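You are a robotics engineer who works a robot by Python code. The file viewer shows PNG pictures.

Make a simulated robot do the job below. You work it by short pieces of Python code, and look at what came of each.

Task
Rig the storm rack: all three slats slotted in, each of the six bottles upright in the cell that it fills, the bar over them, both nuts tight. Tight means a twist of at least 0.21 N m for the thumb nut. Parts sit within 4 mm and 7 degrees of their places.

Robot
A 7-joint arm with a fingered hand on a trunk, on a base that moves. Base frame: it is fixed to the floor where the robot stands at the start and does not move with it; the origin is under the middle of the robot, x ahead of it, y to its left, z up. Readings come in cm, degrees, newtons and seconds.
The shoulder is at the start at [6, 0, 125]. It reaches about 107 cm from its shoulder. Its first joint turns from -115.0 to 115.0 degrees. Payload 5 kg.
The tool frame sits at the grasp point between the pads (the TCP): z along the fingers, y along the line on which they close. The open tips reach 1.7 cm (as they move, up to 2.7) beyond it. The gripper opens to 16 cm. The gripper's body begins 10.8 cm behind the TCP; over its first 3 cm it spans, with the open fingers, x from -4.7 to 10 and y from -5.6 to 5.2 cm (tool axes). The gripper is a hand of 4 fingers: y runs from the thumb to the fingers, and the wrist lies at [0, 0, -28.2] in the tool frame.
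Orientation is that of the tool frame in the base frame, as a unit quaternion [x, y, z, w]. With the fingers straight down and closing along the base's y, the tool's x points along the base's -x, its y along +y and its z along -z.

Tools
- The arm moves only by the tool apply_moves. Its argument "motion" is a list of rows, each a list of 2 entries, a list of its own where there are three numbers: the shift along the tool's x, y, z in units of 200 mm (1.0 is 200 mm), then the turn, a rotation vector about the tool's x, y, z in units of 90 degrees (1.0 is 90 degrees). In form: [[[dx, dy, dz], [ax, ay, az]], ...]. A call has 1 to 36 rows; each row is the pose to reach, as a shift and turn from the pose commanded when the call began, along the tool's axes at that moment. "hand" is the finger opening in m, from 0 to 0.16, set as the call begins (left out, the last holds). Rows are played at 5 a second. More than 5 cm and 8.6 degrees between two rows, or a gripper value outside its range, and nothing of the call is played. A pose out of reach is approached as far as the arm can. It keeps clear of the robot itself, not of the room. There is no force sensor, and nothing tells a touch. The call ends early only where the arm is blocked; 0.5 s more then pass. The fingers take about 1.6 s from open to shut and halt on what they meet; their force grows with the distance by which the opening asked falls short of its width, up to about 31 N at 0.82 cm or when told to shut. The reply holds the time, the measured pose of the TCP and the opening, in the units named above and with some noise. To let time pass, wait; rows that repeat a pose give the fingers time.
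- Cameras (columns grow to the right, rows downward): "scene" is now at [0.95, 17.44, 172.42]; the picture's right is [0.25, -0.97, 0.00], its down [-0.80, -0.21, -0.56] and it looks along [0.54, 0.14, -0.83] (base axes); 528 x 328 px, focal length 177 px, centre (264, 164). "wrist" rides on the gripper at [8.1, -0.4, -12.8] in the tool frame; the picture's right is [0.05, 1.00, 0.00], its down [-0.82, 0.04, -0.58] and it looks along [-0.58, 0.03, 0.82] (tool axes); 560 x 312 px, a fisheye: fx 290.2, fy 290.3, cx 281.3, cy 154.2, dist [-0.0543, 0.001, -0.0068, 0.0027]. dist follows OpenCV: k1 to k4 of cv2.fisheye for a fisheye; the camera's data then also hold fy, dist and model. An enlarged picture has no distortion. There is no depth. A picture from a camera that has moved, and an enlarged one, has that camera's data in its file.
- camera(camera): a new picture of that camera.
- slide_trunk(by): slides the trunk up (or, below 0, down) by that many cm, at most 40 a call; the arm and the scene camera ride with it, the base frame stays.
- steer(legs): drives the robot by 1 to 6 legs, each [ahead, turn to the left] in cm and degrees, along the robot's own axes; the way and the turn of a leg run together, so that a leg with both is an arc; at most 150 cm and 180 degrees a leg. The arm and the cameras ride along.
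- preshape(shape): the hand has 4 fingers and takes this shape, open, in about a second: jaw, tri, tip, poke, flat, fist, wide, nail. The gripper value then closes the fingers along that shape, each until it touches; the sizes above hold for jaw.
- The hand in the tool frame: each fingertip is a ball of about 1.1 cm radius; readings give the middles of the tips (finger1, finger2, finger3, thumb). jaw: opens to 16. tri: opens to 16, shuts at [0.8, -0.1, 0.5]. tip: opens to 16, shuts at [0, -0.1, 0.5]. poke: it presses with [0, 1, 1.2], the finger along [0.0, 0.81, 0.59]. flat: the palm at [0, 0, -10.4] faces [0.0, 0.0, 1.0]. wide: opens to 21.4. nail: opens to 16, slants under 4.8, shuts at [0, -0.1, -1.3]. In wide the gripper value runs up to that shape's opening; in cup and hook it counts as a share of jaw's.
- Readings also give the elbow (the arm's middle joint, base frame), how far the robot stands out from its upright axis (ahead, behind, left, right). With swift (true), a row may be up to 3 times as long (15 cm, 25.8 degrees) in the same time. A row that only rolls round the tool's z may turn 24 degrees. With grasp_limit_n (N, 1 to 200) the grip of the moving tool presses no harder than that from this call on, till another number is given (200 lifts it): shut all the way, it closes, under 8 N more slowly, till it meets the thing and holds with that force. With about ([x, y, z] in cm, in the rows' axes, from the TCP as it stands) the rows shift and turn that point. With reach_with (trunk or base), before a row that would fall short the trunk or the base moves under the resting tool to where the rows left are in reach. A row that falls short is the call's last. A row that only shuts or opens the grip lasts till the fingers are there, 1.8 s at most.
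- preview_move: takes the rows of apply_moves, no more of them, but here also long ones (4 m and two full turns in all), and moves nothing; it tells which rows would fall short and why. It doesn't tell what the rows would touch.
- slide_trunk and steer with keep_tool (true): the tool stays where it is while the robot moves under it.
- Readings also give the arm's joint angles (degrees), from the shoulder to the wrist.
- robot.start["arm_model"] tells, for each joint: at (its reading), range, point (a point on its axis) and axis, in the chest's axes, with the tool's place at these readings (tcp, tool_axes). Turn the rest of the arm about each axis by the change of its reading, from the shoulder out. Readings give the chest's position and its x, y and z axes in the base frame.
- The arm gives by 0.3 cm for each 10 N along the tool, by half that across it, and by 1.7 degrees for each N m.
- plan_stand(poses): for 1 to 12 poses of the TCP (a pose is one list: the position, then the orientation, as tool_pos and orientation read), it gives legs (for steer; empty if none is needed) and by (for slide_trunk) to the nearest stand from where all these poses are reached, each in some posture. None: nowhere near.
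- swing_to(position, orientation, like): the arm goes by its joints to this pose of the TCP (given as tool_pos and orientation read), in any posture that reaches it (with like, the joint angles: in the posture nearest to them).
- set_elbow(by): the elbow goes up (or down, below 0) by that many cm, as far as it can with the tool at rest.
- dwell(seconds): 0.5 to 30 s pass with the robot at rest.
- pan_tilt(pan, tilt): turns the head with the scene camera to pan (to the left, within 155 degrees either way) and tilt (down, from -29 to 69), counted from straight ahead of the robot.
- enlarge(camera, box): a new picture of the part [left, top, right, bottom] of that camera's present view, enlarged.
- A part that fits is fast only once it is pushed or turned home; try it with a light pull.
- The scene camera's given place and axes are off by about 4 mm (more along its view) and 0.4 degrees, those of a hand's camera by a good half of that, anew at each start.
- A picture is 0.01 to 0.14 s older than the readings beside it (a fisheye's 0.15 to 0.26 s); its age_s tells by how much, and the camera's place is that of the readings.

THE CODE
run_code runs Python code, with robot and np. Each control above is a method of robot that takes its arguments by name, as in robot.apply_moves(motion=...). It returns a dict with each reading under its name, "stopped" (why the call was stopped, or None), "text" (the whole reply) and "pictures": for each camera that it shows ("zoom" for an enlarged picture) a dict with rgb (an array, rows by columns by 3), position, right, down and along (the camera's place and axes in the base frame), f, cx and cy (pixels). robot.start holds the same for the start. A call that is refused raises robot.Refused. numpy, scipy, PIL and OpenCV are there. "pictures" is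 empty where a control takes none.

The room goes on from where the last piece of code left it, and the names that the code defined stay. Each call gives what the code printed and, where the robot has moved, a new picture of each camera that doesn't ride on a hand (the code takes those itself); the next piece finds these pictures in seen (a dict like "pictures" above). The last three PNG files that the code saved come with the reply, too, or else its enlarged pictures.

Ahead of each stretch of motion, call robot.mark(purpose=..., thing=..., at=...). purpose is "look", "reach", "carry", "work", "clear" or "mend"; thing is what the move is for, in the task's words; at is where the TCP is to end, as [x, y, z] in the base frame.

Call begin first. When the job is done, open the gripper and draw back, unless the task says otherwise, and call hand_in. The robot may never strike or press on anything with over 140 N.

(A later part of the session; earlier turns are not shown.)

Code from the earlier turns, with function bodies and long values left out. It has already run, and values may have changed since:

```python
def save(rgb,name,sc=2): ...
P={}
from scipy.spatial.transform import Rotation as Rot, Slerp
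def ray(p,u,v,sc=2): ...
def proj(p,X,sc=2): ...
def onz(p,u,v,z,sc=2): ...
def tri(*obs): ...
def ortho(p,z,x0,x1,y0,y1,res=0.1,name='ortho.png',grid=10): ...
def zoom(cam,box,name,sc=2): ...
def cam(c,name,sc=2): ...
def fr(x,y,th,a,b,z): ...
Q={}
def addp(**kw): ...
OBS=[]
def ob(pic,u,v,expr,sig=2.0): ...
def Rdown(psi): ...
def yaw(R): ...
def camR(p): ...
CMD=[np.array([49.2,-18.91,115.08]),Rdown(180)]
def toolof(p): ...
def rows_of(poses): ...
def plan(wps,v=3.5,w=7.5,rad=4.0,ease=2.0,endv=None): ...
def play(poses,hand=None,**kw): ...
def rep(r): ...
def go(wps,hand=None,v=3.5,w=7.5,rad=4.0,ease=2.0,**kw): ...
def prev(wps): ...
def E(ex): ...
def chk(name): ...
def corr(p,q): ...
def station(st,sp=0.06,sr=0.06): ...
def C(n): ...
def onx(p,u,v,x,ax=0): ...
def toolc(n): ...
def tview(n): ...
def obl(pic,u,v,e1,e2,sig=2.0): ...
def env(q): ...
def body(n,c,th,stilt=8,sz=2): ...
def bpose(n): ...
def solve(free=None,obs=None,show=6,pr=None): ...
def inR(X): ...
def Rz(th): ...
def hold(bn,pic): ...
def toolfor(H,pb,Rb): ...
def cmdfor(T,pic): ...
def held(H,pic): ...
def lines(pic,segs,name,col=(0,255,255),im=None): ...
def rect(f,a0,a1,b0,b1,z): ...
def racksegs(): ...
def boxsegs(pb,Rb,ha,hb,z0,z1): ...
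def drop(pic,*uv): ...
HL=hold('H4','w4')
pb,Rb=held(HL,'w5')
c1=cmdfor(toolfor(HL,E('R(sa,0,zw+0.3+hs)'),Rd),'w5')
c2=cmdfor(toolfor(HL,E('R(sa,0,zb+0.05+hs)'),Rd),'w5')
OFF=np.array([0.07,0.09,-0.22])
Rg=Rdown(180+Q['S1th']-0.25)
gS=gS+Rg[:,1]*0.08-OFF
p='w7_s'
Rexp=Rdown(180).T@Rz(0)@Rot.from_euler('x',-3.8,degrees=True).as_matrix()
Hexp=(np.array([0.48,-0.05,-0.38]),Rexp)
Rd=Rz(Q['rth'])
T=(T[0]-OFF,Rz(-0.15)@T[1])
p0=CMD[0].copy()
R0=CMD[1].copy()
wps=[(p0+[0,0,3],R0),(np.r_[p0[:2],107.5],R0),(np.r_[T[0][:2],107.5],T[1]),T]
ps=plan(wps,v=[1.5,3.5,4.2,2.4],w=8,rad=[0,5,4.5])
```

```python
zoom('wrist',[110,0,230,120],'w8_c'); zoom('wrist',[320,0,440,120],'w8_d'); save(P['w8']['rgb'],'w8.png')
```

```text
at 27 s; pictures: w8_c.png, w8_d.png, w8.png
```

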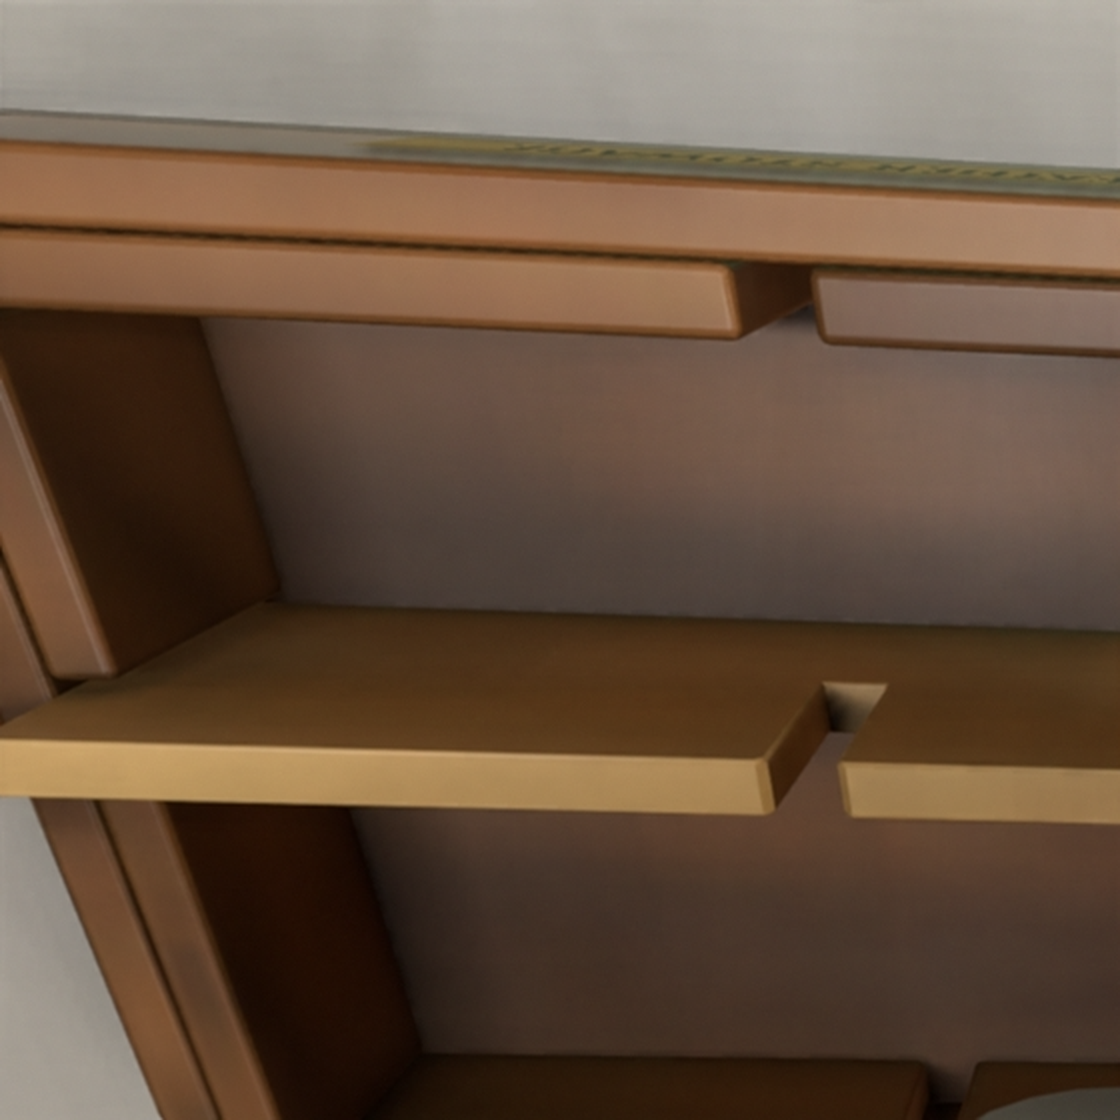

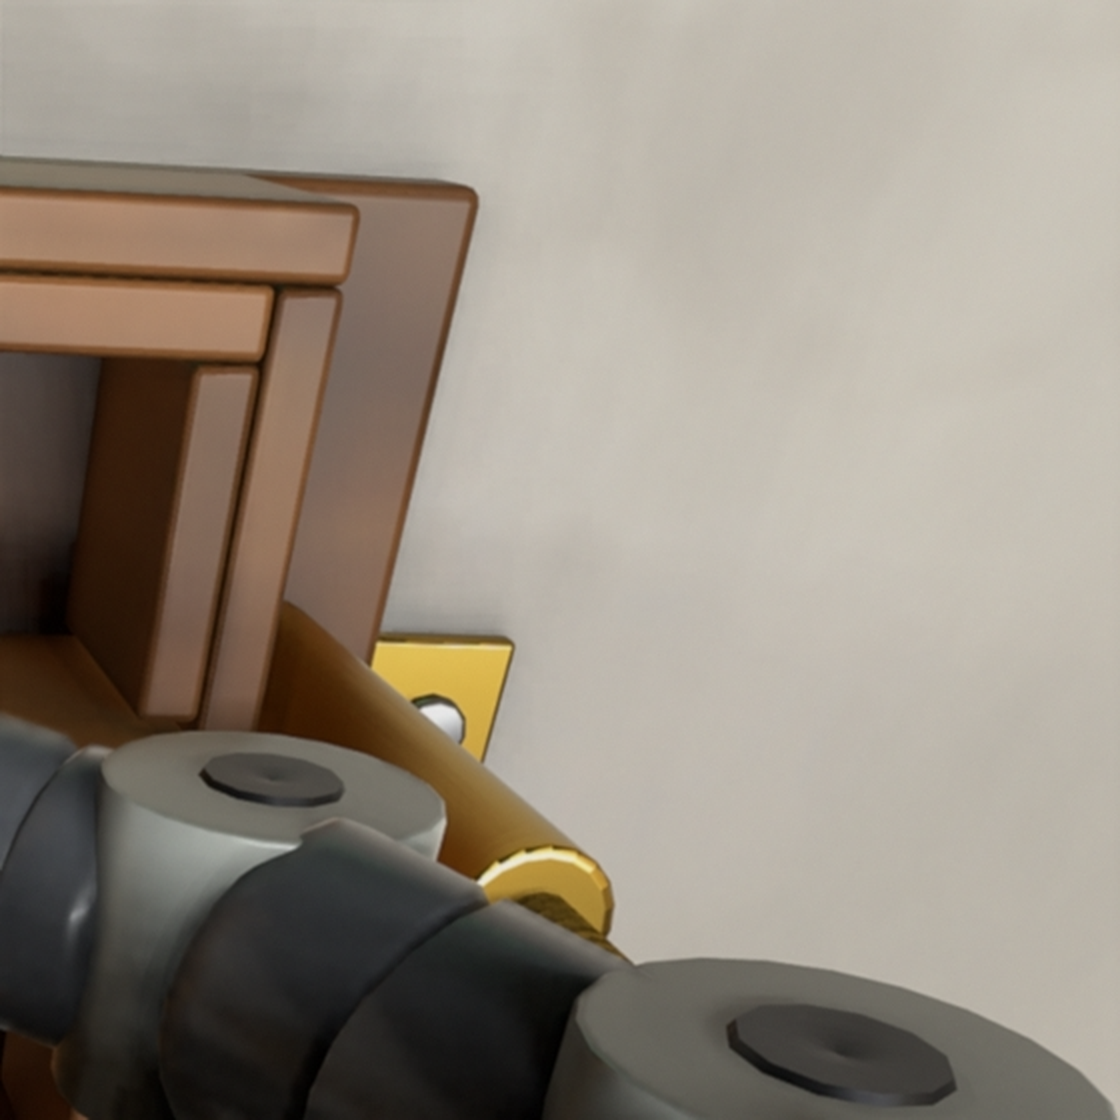

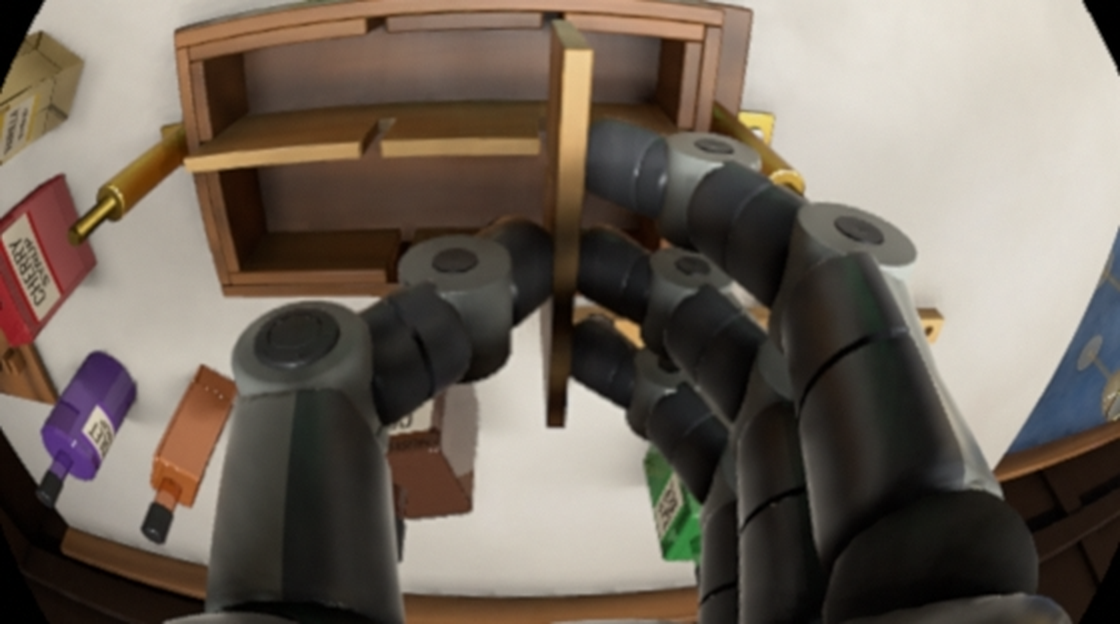

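```python
zoom('wrist',[10,165,130,285],'w8_e'); zoom('wrist',[25,50,115,140],'w8_f')
station('w8',0.1,0.1); station('s8',0.05,0.04); station('s7',0.05,0.04)
body('H8',E('R(0,sb1,99.1)'),Q['rth']); body('LP',E('R(sa,0,zb+hs)'),Q['rth']-90,stilt=2,sz=0.3)
p='w8_a'
for u,v,e in [(628,296,'H8(-SL,-ts/2,0)'),(748,299,'H8(-SL,ts/2,0)'),(571,143,'H8(-SL,-ts/2,-hs)'),(654,147,'H8(-SL,ts/2,-hs)'),(551,827,'H8(Sn+nw/2,-ts/2,-hs)'),
  (536,98,'R(-Ai-lt,sb1-sw/2,zw)'),(531,192,'R(-Ai,sb1-sw/2,zw)'),(629,104,'R(-Ai-lt,sb1+sw/2,zw)'),(523,703,'LP(Ln1+nw/2,-ts/2,0)'),(523,772,'LP(Ln1+nw/2,ts/2,0)'),(516,606,'LP(Ln1+nw/2,-ts/2,-nd)'),(1088,646,'R(sa-sw/2,Bi,zw)')]: ob(p,u,v,e,4)
obl(p,545,1050,'H8(-SL,-ts/2,-hs)','H8(SL,-ts/2,-hs)',3); obl(p,597,1000,'H8(-SL,-ts/2,0)','H8(SL,-ts/2,0)',3); obl(p,697,1000,'H8(-SL,ts/2,0)','H8(SL,ts/2,0)',3)
for u,v in [(10,515),(950,547)]: obl(p,u,v,'LP(-LL,-ts/2,-hs)','LP(LL,-ts/2,-hs)',3)
for u,v in [(10,170),(1110,217)]: obl(p,u,v,'R(-Ai,-Bi,zw)','R(-Ai,Bi,zw)',3)
p='w8_b'
for u,v,e in [(551,756,'H8(SL,-ts/2,0)'),(635,754,'H8(SL,ts/2,0)')]: ob(p,u,v,e,3)
obl(p,531,420,'H8(SL,-ts/2,0)','H8(SL,-ts/2,-hs)',3); obl(p,523,235,'H8(-SL,-ts/2,-hs)','H8(SL,-ts/2,-hs)',3)
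p='w8_c'
for u,v,e in [(729,263,'R(-Ai-lt,sb2-sw/2,zw)'),(741,340,'R(-Ai,sb2-sw/2,zw)'),(811,267,'R(-Ai-lt,sb2+sw/2,zw)'),(821,345,'R(-Ai,sb2+sw/2,zw)'),(764,760,'LP(Ln2+nw/2,-ts/2,0)'),(771,814,'LP(Ln2+nw/2,ts/2,0)'),(840,762,'LP(Ln2-nw/2,-ts/2,0)'),(847,817,'LP(Ln2-nw/2,ts/2,0)'),(821,682,'LP(Ln2+nw/2,-ts/2,-nd)'),(888,684,'LP(Ln2-nw/2,-ts/2,-nd)'),(119,676,'R(sa-sw/2,-Bi,zw)'),(420,1054,'R(Ai,-Bi,zb)'),(925,1061,'R(Ai,sb2-sw/2,zb)'),(974,1062,'R(Ai,sb2+sw/2,zb)')]: ob(p,u,v,e,4)
for u,v in [(10,140),(1110,197)]: obl(p,u,v,'R(-A0,-B1,zw)','R(-A0,B1,zw)',3)
obl(p,30,739,'LP(-LL,-ts/2,0)','LP(LL,-ts/2,0)',3); obl(p,30,797,'LP(-LL,ts/2,0)','LP(LL,ts/2,0)',3); obl(p,300,603,'LP(-LL,-ts/2,-hs)','LP(LL,-ts/2,-hs)',3)
p='w8_d'
for u,v,e in [(361,206,'R(-A0,B1,zw)'),(480,193,'R(-A0,B0,zb)'),(274,287,'R(-Ai-lt,Bi+lt,zw)'),(262,363,'R(-Ai,Bi+lt,zw)'),(139,718,'R(sa-sw/2,Bi,zw)'),(544,903,'R(ap,Bp,zs)')]: ob(p,u,v,e,4)
p='s8_rack'
for u,v,e in [(421,415,'H8(-SL,0,0)'),(430,480,'H8(-SL,0,-hs)'),(812,240,'R(ap,-Bp,zp)'),(211,359,'R(ap,Bp,zp)'),(230,614,'R(-A0,B0,zb)'),(860,478,'R(-A0,-B0,zb)'),(724,198,'R(A0,-B1,zw)'),(280,425,'LP(-LL,-ts/2,0)'),(756,329,'LP(LL,-ts/2,0)')]: ob(p,u,v,e,2.2)
solve(pr=['w8','wt','wr','r','z','H8','LP','sa','sb','A','B','LL','lt','SL','Sn','hs','ap','Ln'],show=5)
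HS=hold('H8','w8'); print(HS, toolc('w8')[0]-CMD[0])
for e in('H8(-SL,0,0)','H8(SL,0,0)','H8(-SL,0,-hs)','H8(SL,0,-hs)','H8(Sn,0,-hs)','LP(Ln1,0,0)','LP(Ln2,0,0)'): print(e,inR(E(e)))
```

```text
wtx=-0.14±0.08, wrx=0.19±0.08, wty=0.12±0.12, wry=-0.18±0.09, wtz=0.14±0.14, wrz=0.05±0.10, zt=85.98±0.19, rx=44.84±0.08, ry=31.26±0.08, rth=27.90±0.12, A0=6.34±0.02, B0=13.44±0.04, zb=87.06±0.18, B1=10.68±0.03, zw=91.03±0.17, Ai=5.00±0.01, Bi=9.34±0.03, ap=-1.08±0.02, Bp=11.92±0.04, zs=95.78±0.17, zp=98.34±0.17, Bs=14.73±0.05, zsc=86.56±0.19, sa=-1.06±0.02, sb1=4.50±0.02, sb2=-1.81±0.02, ztr=87.15±0.18, hs=5.55±0.04, LL=9.91±0.03, Ln1=-4.52±0.03, Ln2=1.76±0.03, SL=5.57±0.02, zn=88.73±0.22, Sn=-1.05±0.02, zc=98.32±0.17, lt=0.66±0.01, zbar=87.28±0.20, w8_dx=0.00±0.08, w8_ex=0.04±0.10, w8_dy=0.09±0.09, w8_ey=0.07±0.10, w8_dz=0.07±0.06, w8_ez=0.09±0.08, H8x=42.65±0.08, H8y=35.27±0.08, H8z=99.45±0.17, H8th=27.98±0.15, H8pi=0.37±0.24, H8ro=-0.06±0.20, LPx=43.96±0.09, LPy=30.73±0.08, LPz=92.66±0.19, LPth=-62.14±0.24, LPpi=-0.03±0.56, LPro=0.06±0.31
rms 0.8527499761793556
w8_d (544, 903) R(ap,Bp,zs) [-12.83  24.66]
s0_tray (461, 589) T(-TA,TB,ztr) [ 5.53 -0.44]
w0_rack2 (445, 1093) R(A0,-B0,zb) [-2.52  3.49]
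s8_rack (421, 415) H8(-SL,0,0) [ 1.18 -4.57]
w1_nut (769, 125) S1(Sn+nw/2,ts/2,ztr+nd) [-0.44  7.46]
(array([ 0.37, -0.11, -0.56]), array([[-1.  ,  0.  , -0.01],
       [ 0.  ,  1.  ,  0.07],
       [ 0.01,  0.07, -1.  ]])) [-0.11  0.08 -0.  ]
H8(-SL,0,0) [-5.62  4.57 99.49]
H8(SL,0,0) [ 5.51  4.58 99.41]
H8(-SL,0,-hs) [-5.66  4.56 93.94]
H8(SL,0,-hs) [ 5.48  4.58 93.86]
H8(Sn,0,-hs) [-1.14  4.57 93.91]
LP(Ln1,0,0) [-1.02  4.48 92.65]
LP(Ln2,0,0) [-1.03 -1.81 92.66]
at 27 s; pictures: w8_e.png, w8_f.png
```

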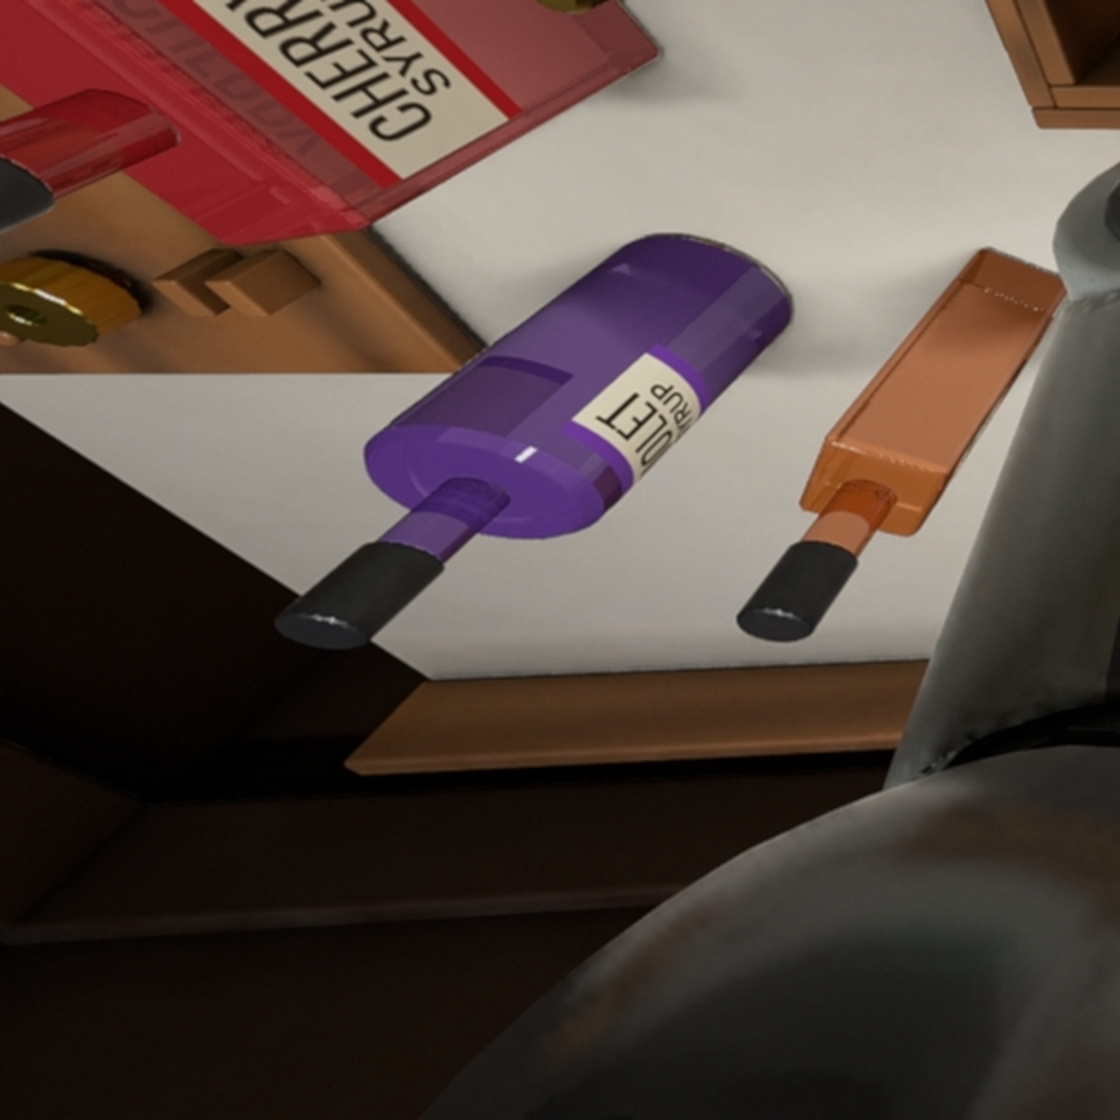

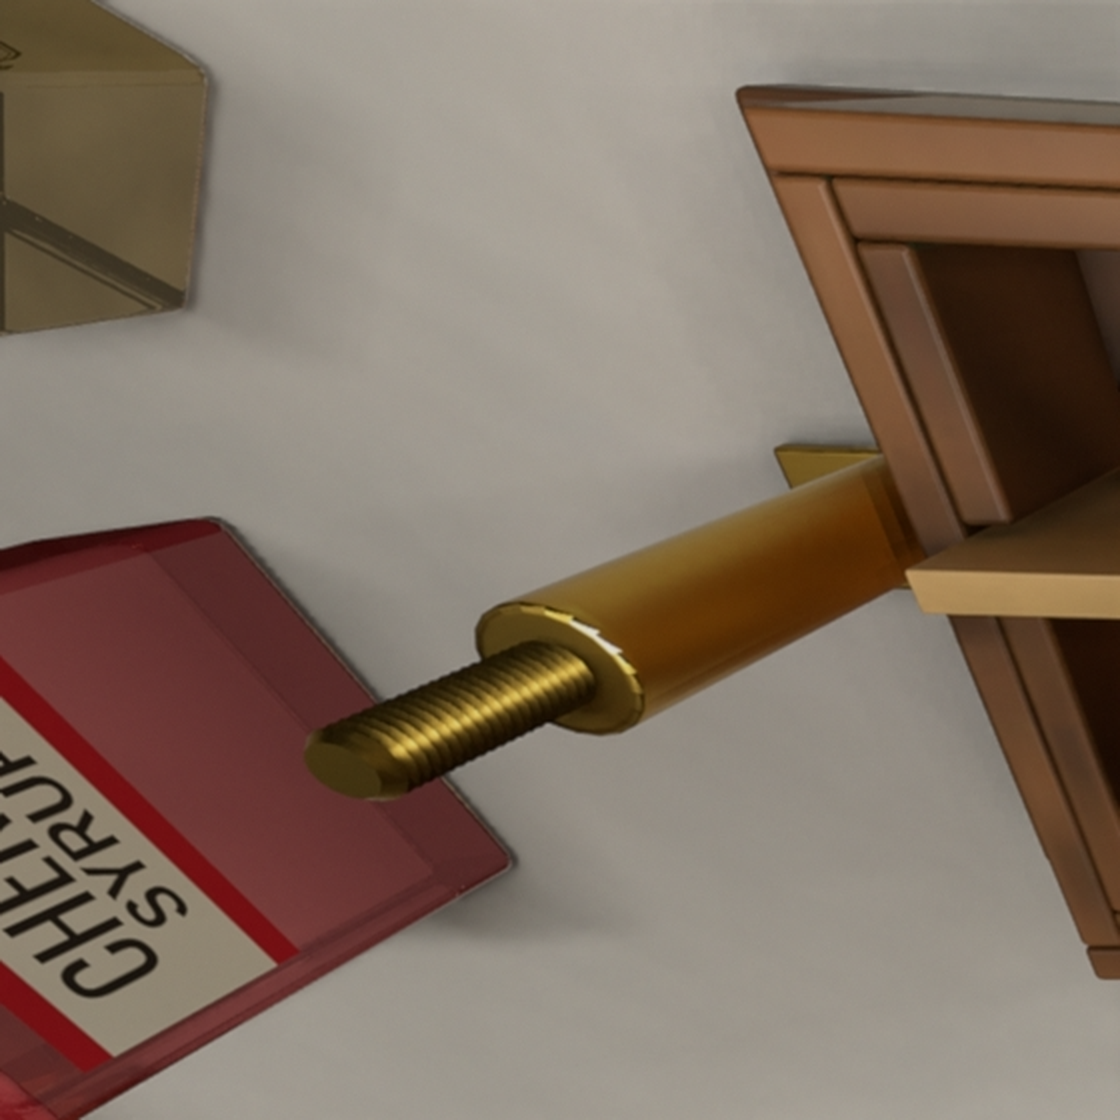

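```python
drop('w8_d',(544,903))
for u,v,e in [(343,768,'R(ap,-Bp,zp)'),(559,668,'R(ap,-Bp,zs)'),(905,571,'LP(LL,-ts/2,0)'),(923,613,'LP(LL,ts/2,0)'),(741,107,'R(-A0,-B1,zw)'),(1096,980,'R(A0,-B1,zw)'),(831,178,'R(-Ai-lt,-Bi-lt,zw)')]: ob('w8_f',u,v,e,4)
solve(pr=['w8','r','H8','sa','sb'],show=4)
HS=hold('H8','w8'); Rd=Rz(Q['rth'])
zend=Q['LPz']+1.25-HS[0][2]
c1=cmdfor(toolfor(HS,E('R(0,sb1-0.01,zb+2*hs+0.4)'),Rd),'w8'); c2=cmdfor(toolfor(HS,E('R(0,sb1-0.01,%f)'%zend),Rd),'w8'); print(c1[0]-CMD[0],c2[0]-CMD[0])
ps=[((CMD[0]+c1[0])/2+(c1[0]-CMD[0])*[.3,.3,-.15],c1[1]),c1]+[(c1[0]+(c2[0]-c1[0])*f,c2[1]) for f in (0.12,0.25,0.39,0.53,0.68,0.82,0.94,1.0)]
r=play(ps)
cam('wrist','w9'); chk('w9'); zoom('scene',[222,150,298,202],'s9_rack')
```

```text
rx=44.85±0.08, ry=31.24±0.08, rth=27.89±0.12, sa=-1.06±0.02, sb1=4.51±0.02, sb2=-1.80±0.02, w8_dx=-0.00±0.08, w8_ex=-0.00±0.09, w8_dy=0.10±0.09, w8_ey=0.05±0.09, w8_dz=0.06±0.06, w8_ez=0.14±0.08, H8x=42.65±0.08, H8y=35.28±0.08, H8z=99.46±0.17, H8th=28.03±0.15, H8pi=0.38±0.24, H8ro=-0.16±0.19
rms 0.7387588422483425
s0_tray (461, 589) T(-TA,TB,ztr) [ 5.61 -0.48]
w0_rack2 (445, 1093) R(A0,-B0,zb) [-2.58  3.51]
w1_nut (769, 125) S1(Sn+nw/2,ts/2,ztr+nd) [-0.42  7.33]
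s8_rack (421, 415) H8(-SL,0,0) [ 0.82 -4.31]
[ 0.1  -0.06 -0.89] [ 0.1  -0.06 -5.01]
t 29.3 stopped None tcp [43.08, 35.43, 93.89] cmd [43.12 35.43 93.89] yaw 207.4 rot err [0.21 0.27 0.15] width 0.03
  tips [[3.01, 0.92, 0.59], [0.0, 0.94, 0.69], [-3.01, 0.99, 0.62], [-0.03, -1.32, 0.43]] q [-35.3, 38.2, 7.7, 110.6, -11.1, 35.2, -83.3] chest [-0.05, -0.11, 125.52]
tool from cam [43.16 35.45 93.91] minus cmd [0.04 0.02 0.02] rot [0.16 0.18 0.15]
at 29 s; pictures: scene, w9.png, s9_rack.png
```

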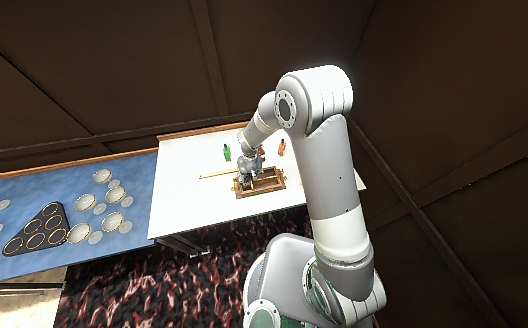

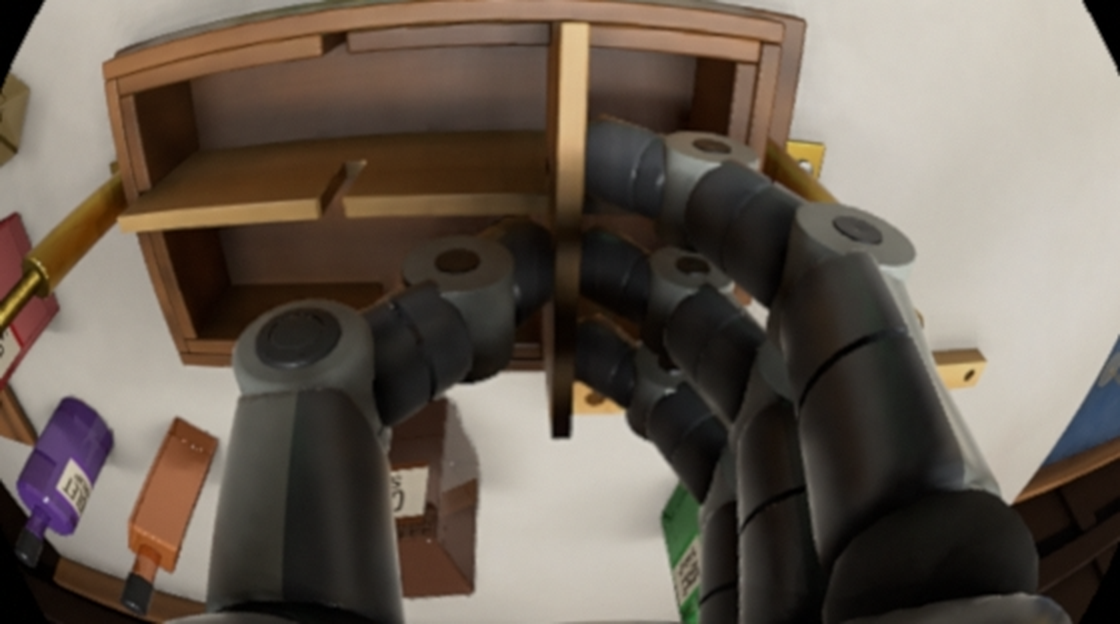

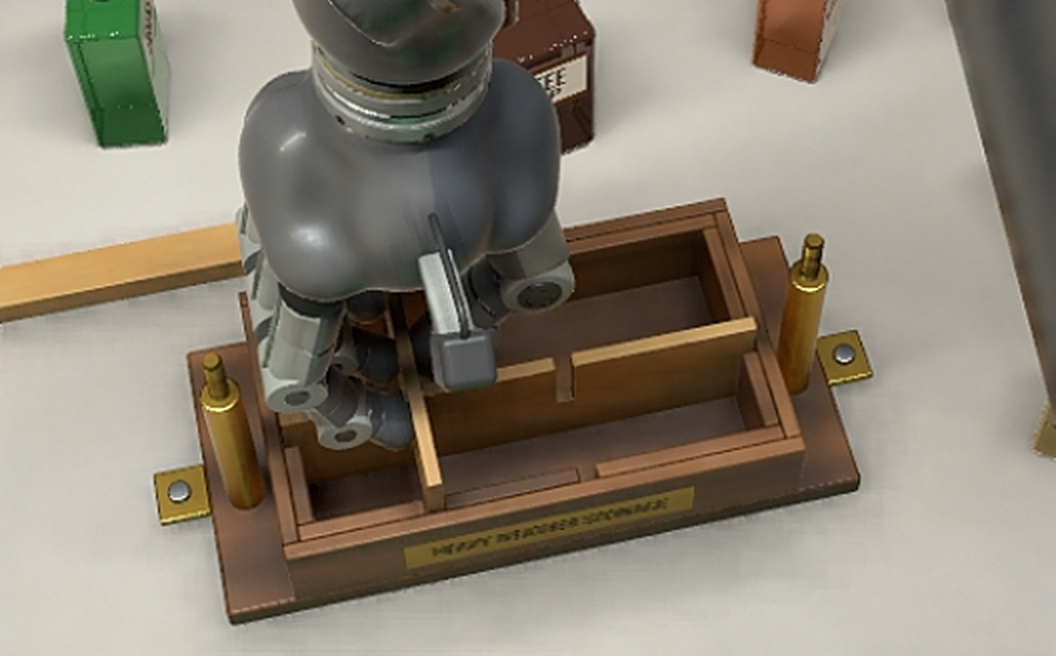

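```python
zoom('wrist',[215,0,335,120],'w9_a'); zoom('wrist',[215,130,335,250],'w9_b'); zoom('wrist',[70,0,230,160],'w9_c')
```

```text
at 29 s; pictures: w9_a.png, w9_b.png, w9_c.png
```

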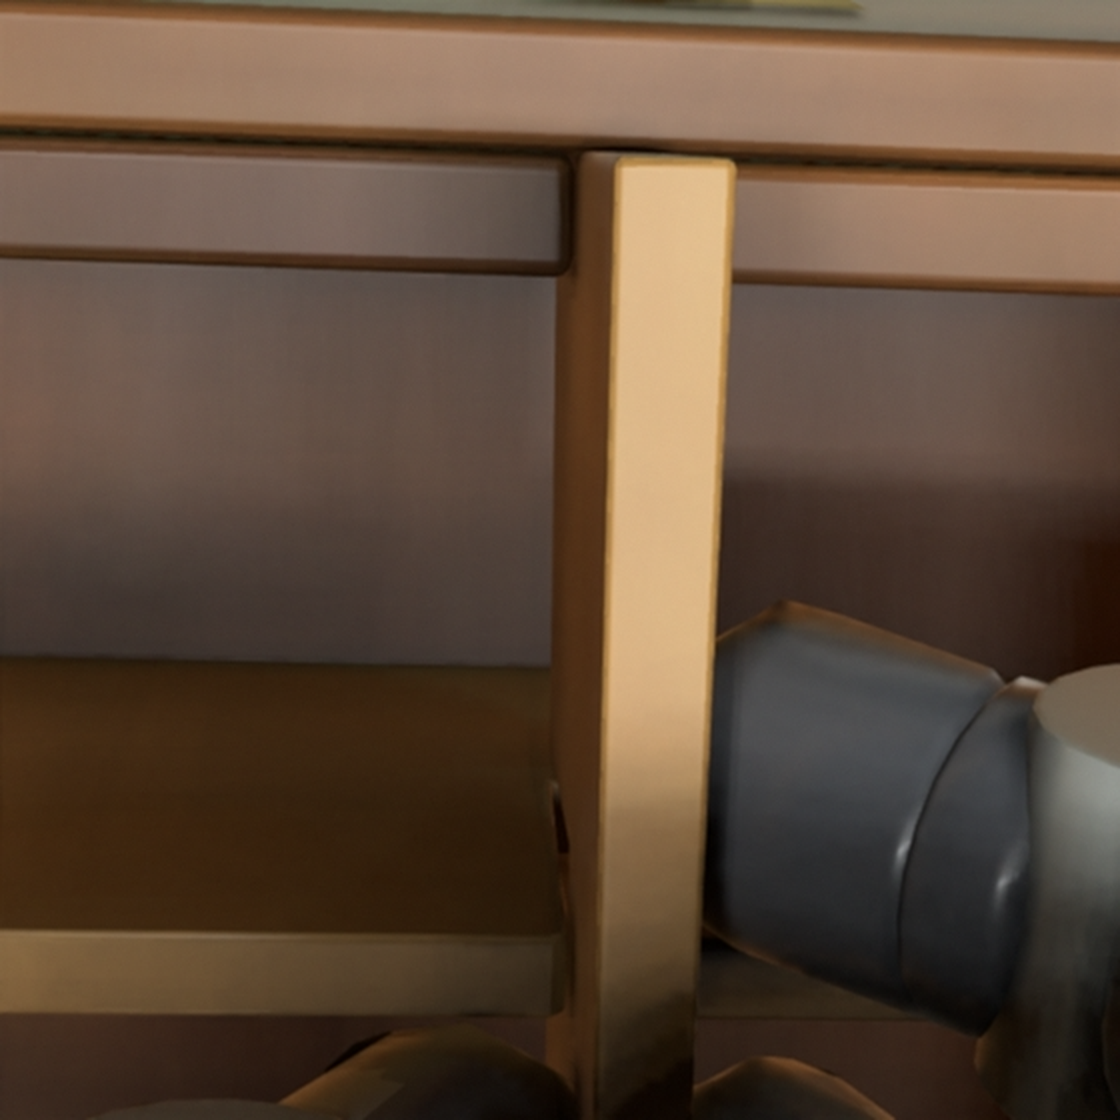

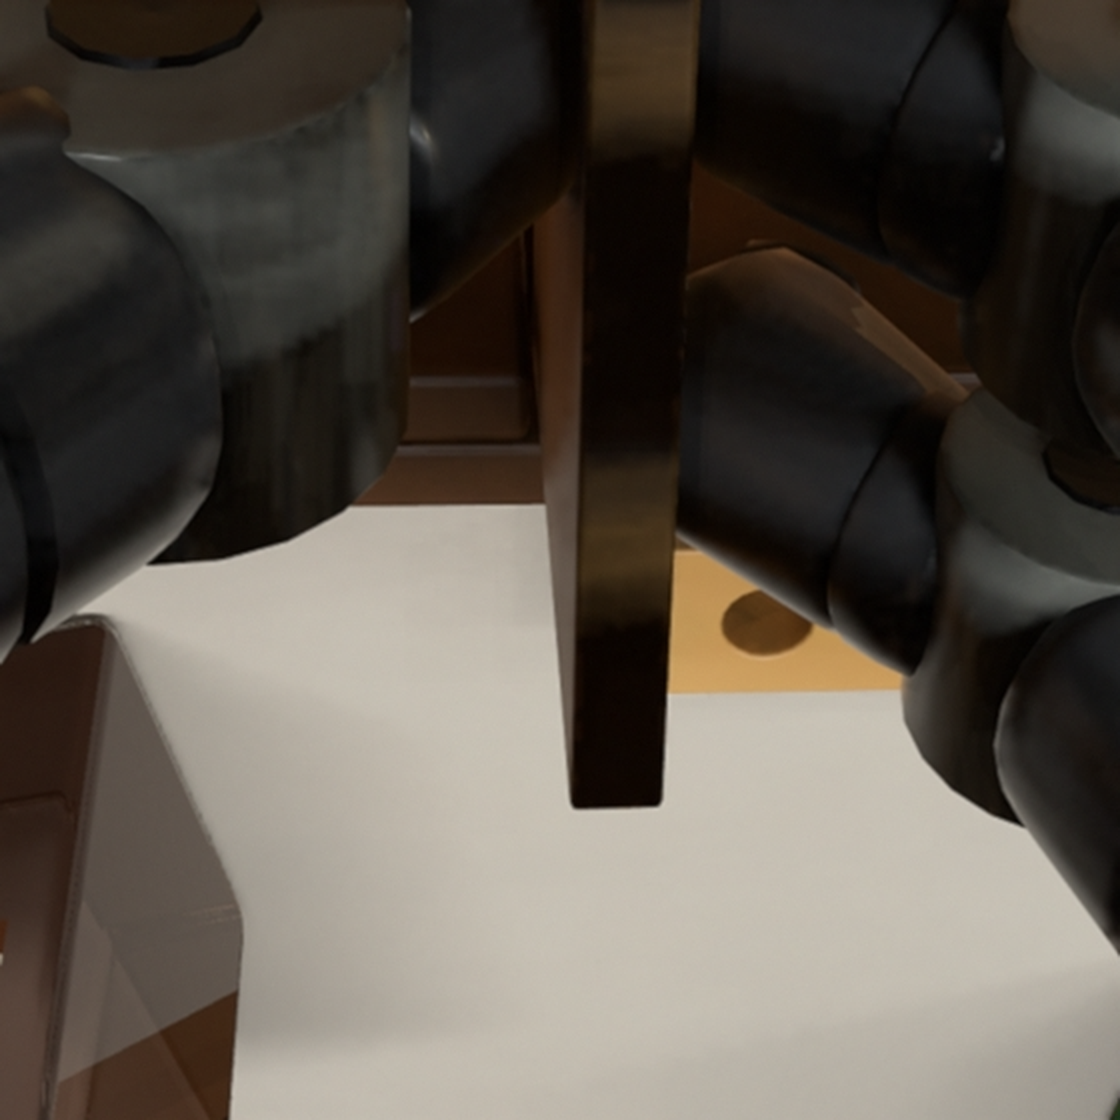

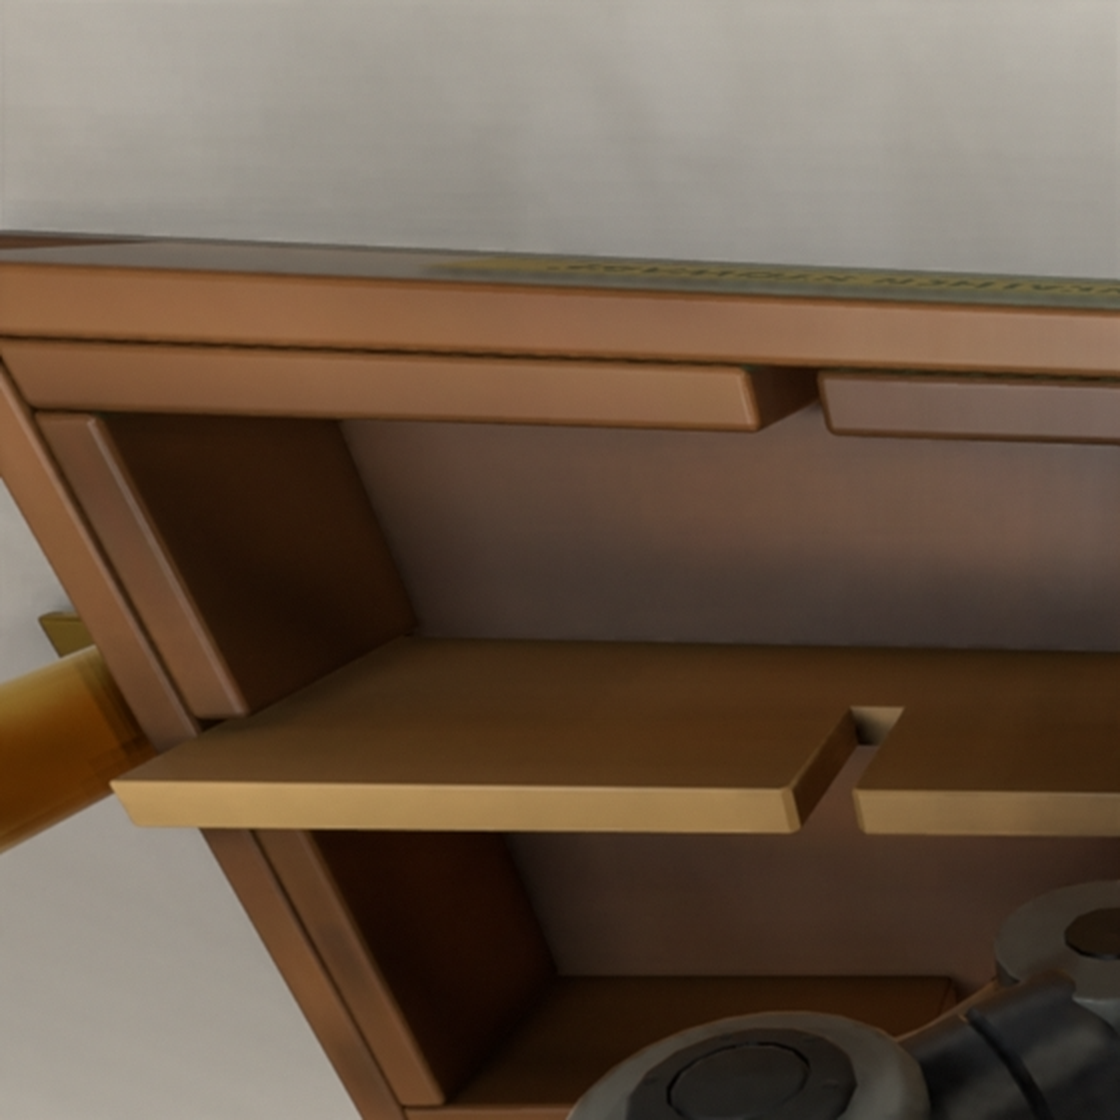

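```python
station('w9',0.1,0.1); station('s9',0.05,0.04)
body('H9',E('R(0,sb1,94.6)'),Q['rth'])
p='w9_a'
for u,v,e in [(615,156,'H9(-SL,-ts/2,0)'),(737,159,'H9(-SL,ts/2,0)'),(575,156,'R(-Ai-lt,sb1-sw/2,zw)'),(571,276,'R(-Ai,sb1-sw/2,zw)'),(560,935,'LP(Ln1+nw/2,-ts/2,0)'),(560,1016,'LP(Ln1+nw/2,ts/2,0)')]: ob(p,u,v,e,4)
obl(p,597,1000,'H9(-SL,-ts/2,0)','H9(SL,-ts/2,0)',3); obl(p,697,1000,'H9(-SL,ts/2,0)','H9(SL,ts/2,0)',3)
for u,v in [(556,300),(551,650)]: obl(p,u,v,'H9(-SL,-ts/2,-hs)','H9(SL,-ts/2,-hs)',3)
for u,v in [(10,656),(540,665)]: obl(p,u,v,'LP(-LL,-ts/2,-hs)','LP(LL,-ts/2,-hs)',3)
for u,v in [(10,258),(1110,295)]: obl(p,u,v,'R(-Ai,-Bi,zw)','R(-Ai,Bi,zw)',3)
p='w9_b'
for u,v,e in [(571,808,'H9(SL,-ts/2,0)'),(662,806,'H9(SL,ts/2,0)'),(529,442,'R(Ai+lt,sb1-sw/2,zw)'),(527,380,'R(Ai,sb1-sw/2,zw)'),(767,623,'V(bx,by,zbar)')]: ob(p,u,v,e,3)
obl(p,546,500,'H9(SL,-ts/2,0)','H9(SL,-ts/2,-hs)',3); obl(p,450,505,'R(A0,-B1,zw)','R(A0,B1,zw)',3)
p='w9_c'
for u,v,e in [(744,367,'R(-Ai-lt,sb2-sw/2,zw)'),(757,432,'R(-Ai,sb2-sw/2,zw)'),(818,371,'R(-Ai-lt,sb2+sw/2,zw)'),(830,435,'R(-Ai,sb2+sw/2,zw)'),(790,789,'LP(Ln2+nw/2,-ts/2,0)'),(796,833,'LP(Ln2+nw/2,ts/2,0)'),(855,790,'LP(Ln2-nw/2,-ts/2,0)'),(862,834,'LP(Ln2-nw/2,ts/2,0)'),(110,781,'LP(LL,-ts/2,0)'),(134,826,'LP(LL,ts/2,0)'),(248,715,'R(sa-sw/2,-Bi,zw)'),(556,976,'R(Ai,-Bi,zb)'),(32,409,'R(-Ai,-Bi-lt,zw)'),(403,1106,'R(Ai,-Bi-lt,zw)')]: ob(p,u,v,e,3.5)
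p='s9_rack'
for u,v,e in [(433,486,'H9(-SL,0,0)'),(812,240,'R(ap,-Bp,zp)'),(211,359,'R(ap,Bp,zp)'),(230,614,'R(-A0,B0,zb)'),(860,478,'R(-A0,-B0,zb)'),(724,198,'R(A0,-B1,zw)')]: ob(p,u,v,e,2.2)
solve(pr=['w9','wt','wr','H9','LP','sb','SL','Ai','lt'],show=4)
print(hold('H9','w9'), toolc('w9')[0]-CMD[0])
for e in('H9(-SL,0,0)','H9(SL,0,0)','H9(-SL,0,-hs)','H9(SL,0,-hs)','H9(Sn,0,-hs)','H9(Sn,0,-hs+nd)','LP(Ln1,0,0)'): print(e,inR(E(e)))
```

```text
wtx=-0.10±0.07, wrx=0.17±0.07, wty=0.14±0.11, wry=-0.22±0.09, wtz=0.16±0.14, wrz=0.02±0.09, Ai=4.99±0.01, sb1=4.51±0.02, sb2=-1.80±0.02, SL=5.56±0.02, lt=0.66±0.01, LPx=44.01±0.08, LPy=30.72±0.07, LPz=92.67±0.18, LPth=-62.04±0.19, LPpi=0.07±0.38, LPro=-0.04±0.24, w9_dx=-0.03±0.07, w9_ex=0.03±0.09, w9_dy=0.06±0.07, w9_ey=-0.01±0.09, w9_dz=-0.09±0.06, w9_ez=0.05±0.07, H9x=42.33±0.07, H9y=34.97±0.07, H9z=94.76±0.20, H9th=28.23±0.17, H9pi=-6.92±1.15, H9ro=-0.43±0.21
rms 0.7254737758299024
s0_tray (461, 589) T(-TA,TB,ztr) [ 5.54 -0.43]
w1_nut (769, 125) S1(Sn+nw/2,ts/2,ztr+nd) [-0.4   7.67]
w0_rack2 (445, 1093) R(A0,-B0,zb) [-2.52  3.55]
s8_rack (421, 415) H8(-SL,0,0) [ 0.62 -4.22]
(array([ 0.96, -0.06, -0.95]), array([[-0.99,  0.01,  0.12],
       [ 0.02,  1.  ,  0.07],
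       [-0.12,  0.07, -0.99]])) [-0.    0.09 -0.07]
H9(-SL,0,0) [-6.03  4.47 94.09]
H9(SL,0,0) [ 5.01  4.54 95.43]
H9(-SL,0,-hs) [-5.36  4.43 88.59]
H9(SL,0,-hs) [ 5.68  4.5  89.93]
H9(Sn,0,-hs) [-0.88  4.46 89.13]
H9(Sn,0,-hs+nd) [-1.23  4.48 91.96]
LP(Ln1,0,0) [-1.01  4.49 92.68]
at 29 s; pictures: none, as the robot has not moved
```

```python
r=play([(CMD[0],CMD[1])],hand=1.4)
cam('wrist','w10'); zoom('scene',[222,150,298,202],'s10_rack')
```

```text
t 30.4 stopped None tcp [43.15, 35.47, 93.87] cmd [43.12 35.43 93.89] yaw 207.5 rot err [ 0.21 -0.19  0.03] width 1.38
  tips [[2.92, 1.68, 0.61], [0.02, 1.76, 0.7], [-3.04, 1.71, 0.63], [0.01, -1.98, 0.36]] q [-35.4, 38.2, 7.6, 110.9, -11.1, 34.5, -83.1] chest [0.0, -0.08, 125.53]
at 30 s; pictures: scene, w10.png, s10_rack.png
```

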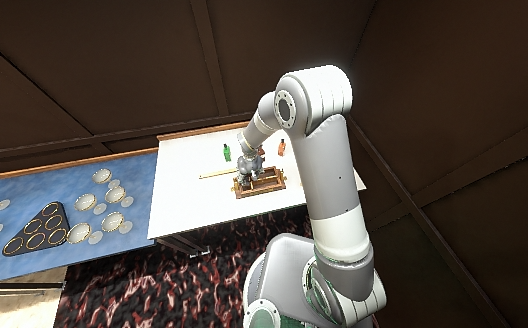

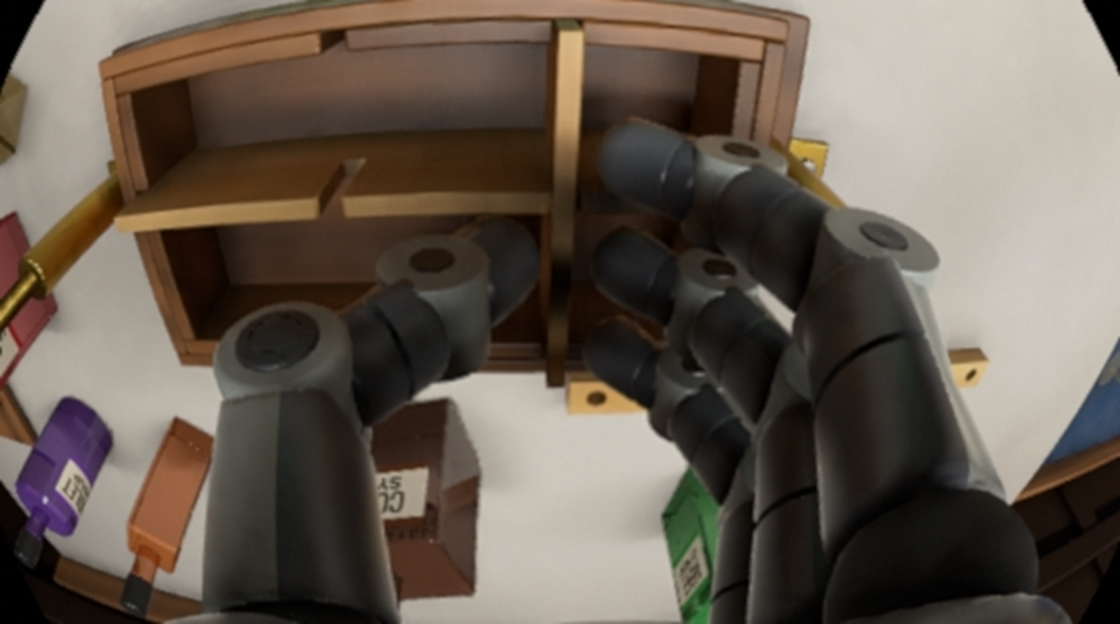

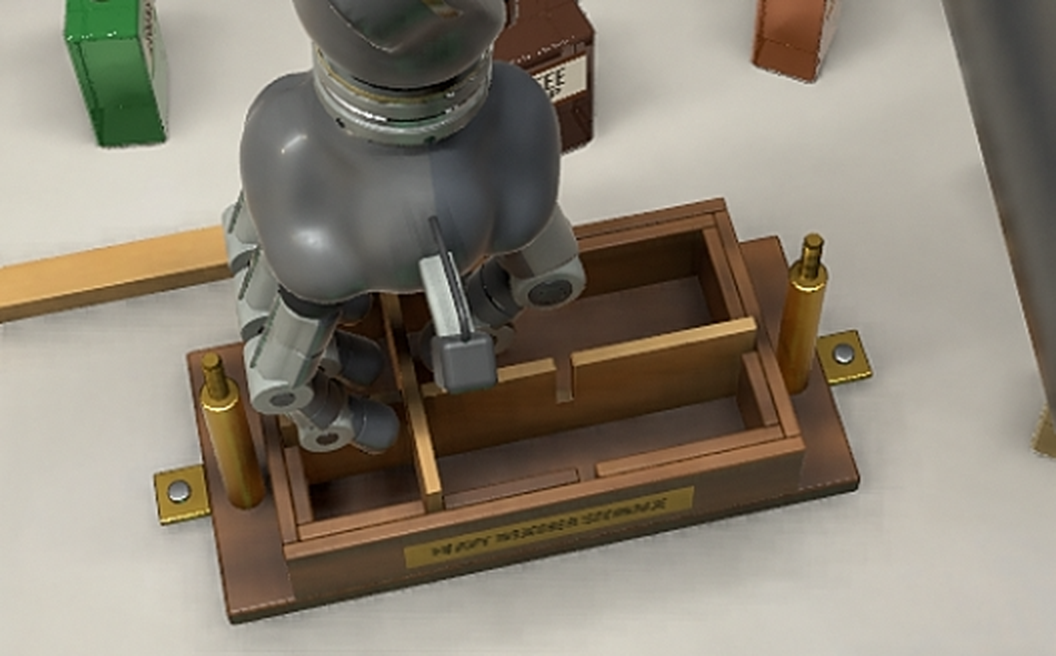

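```python
print('expected ends',proj(C('w10'),E('R(-SL,sb1,zb+hs)')),proj(C('w10'),E('R(SL,sb1,zb+hs)')))
OFF=np.array([0.03,0.12,-0.15])
gS=E('S2(0.58,0,ztr+hs-0.3)'); Rg=Rdown(180+Q['S2th']-0.15); gS=gS+Rg[:,1]*0.1-OFF
robot.mark(purpose='reach',thing='second short slat',at=gS.round(1).tolist())
p0=CMD[0].copy(); R0=CMD[1].copy()
wps=[(p0+[0,0,2.5],R0),(np.r_[p0[:2],104],R0),(np.r_[gS[:2],103.5],Rg),(gS+[0,0,2.5],Rg),(gS,Rg)]
ps=plan(wps,v=[2,3.5,4.4,2.8,1.4],w=8,rad=[0,5,5,0])
print(len(ps)); r=play(ps,hand=1.8)
cam('wrist','w11'); chk('w11'); zoom('wrist',[230,165,350,262],'w11_nuts'); zoom('scene',[222,150,298,202],'s11_rack')
```

```text
expected ends [575.34  34.3 ] [557.71 384.86]
22
t 35.2 stopped None tcp [69.98, -11.25, 92.44] cmd [ 69.99 -11.18  92.59] yaw 206.0 rot err [-0.05  0.22  0.18] width 1.76
  tips [[2.99, 2.07, 0.55], [-0.02, 1.99, 0.68], [-2.97, 1.88, 0.63], [0.01, -2.22, 0.38]] q [10.3, 54.5, 0.5, 78.6, -15.2, 55.0, -140.2] chest [0.0, 0.01, 125.47]
tool from cam [ 70.19 -11.2   92.55] minus cmd [ 0.2  -0.02 -0.04] rot [-0.05  0.09  0.07]
at 35 s; pictures: scene, w11.png, w11_nuts.png, s11_rack.png
```

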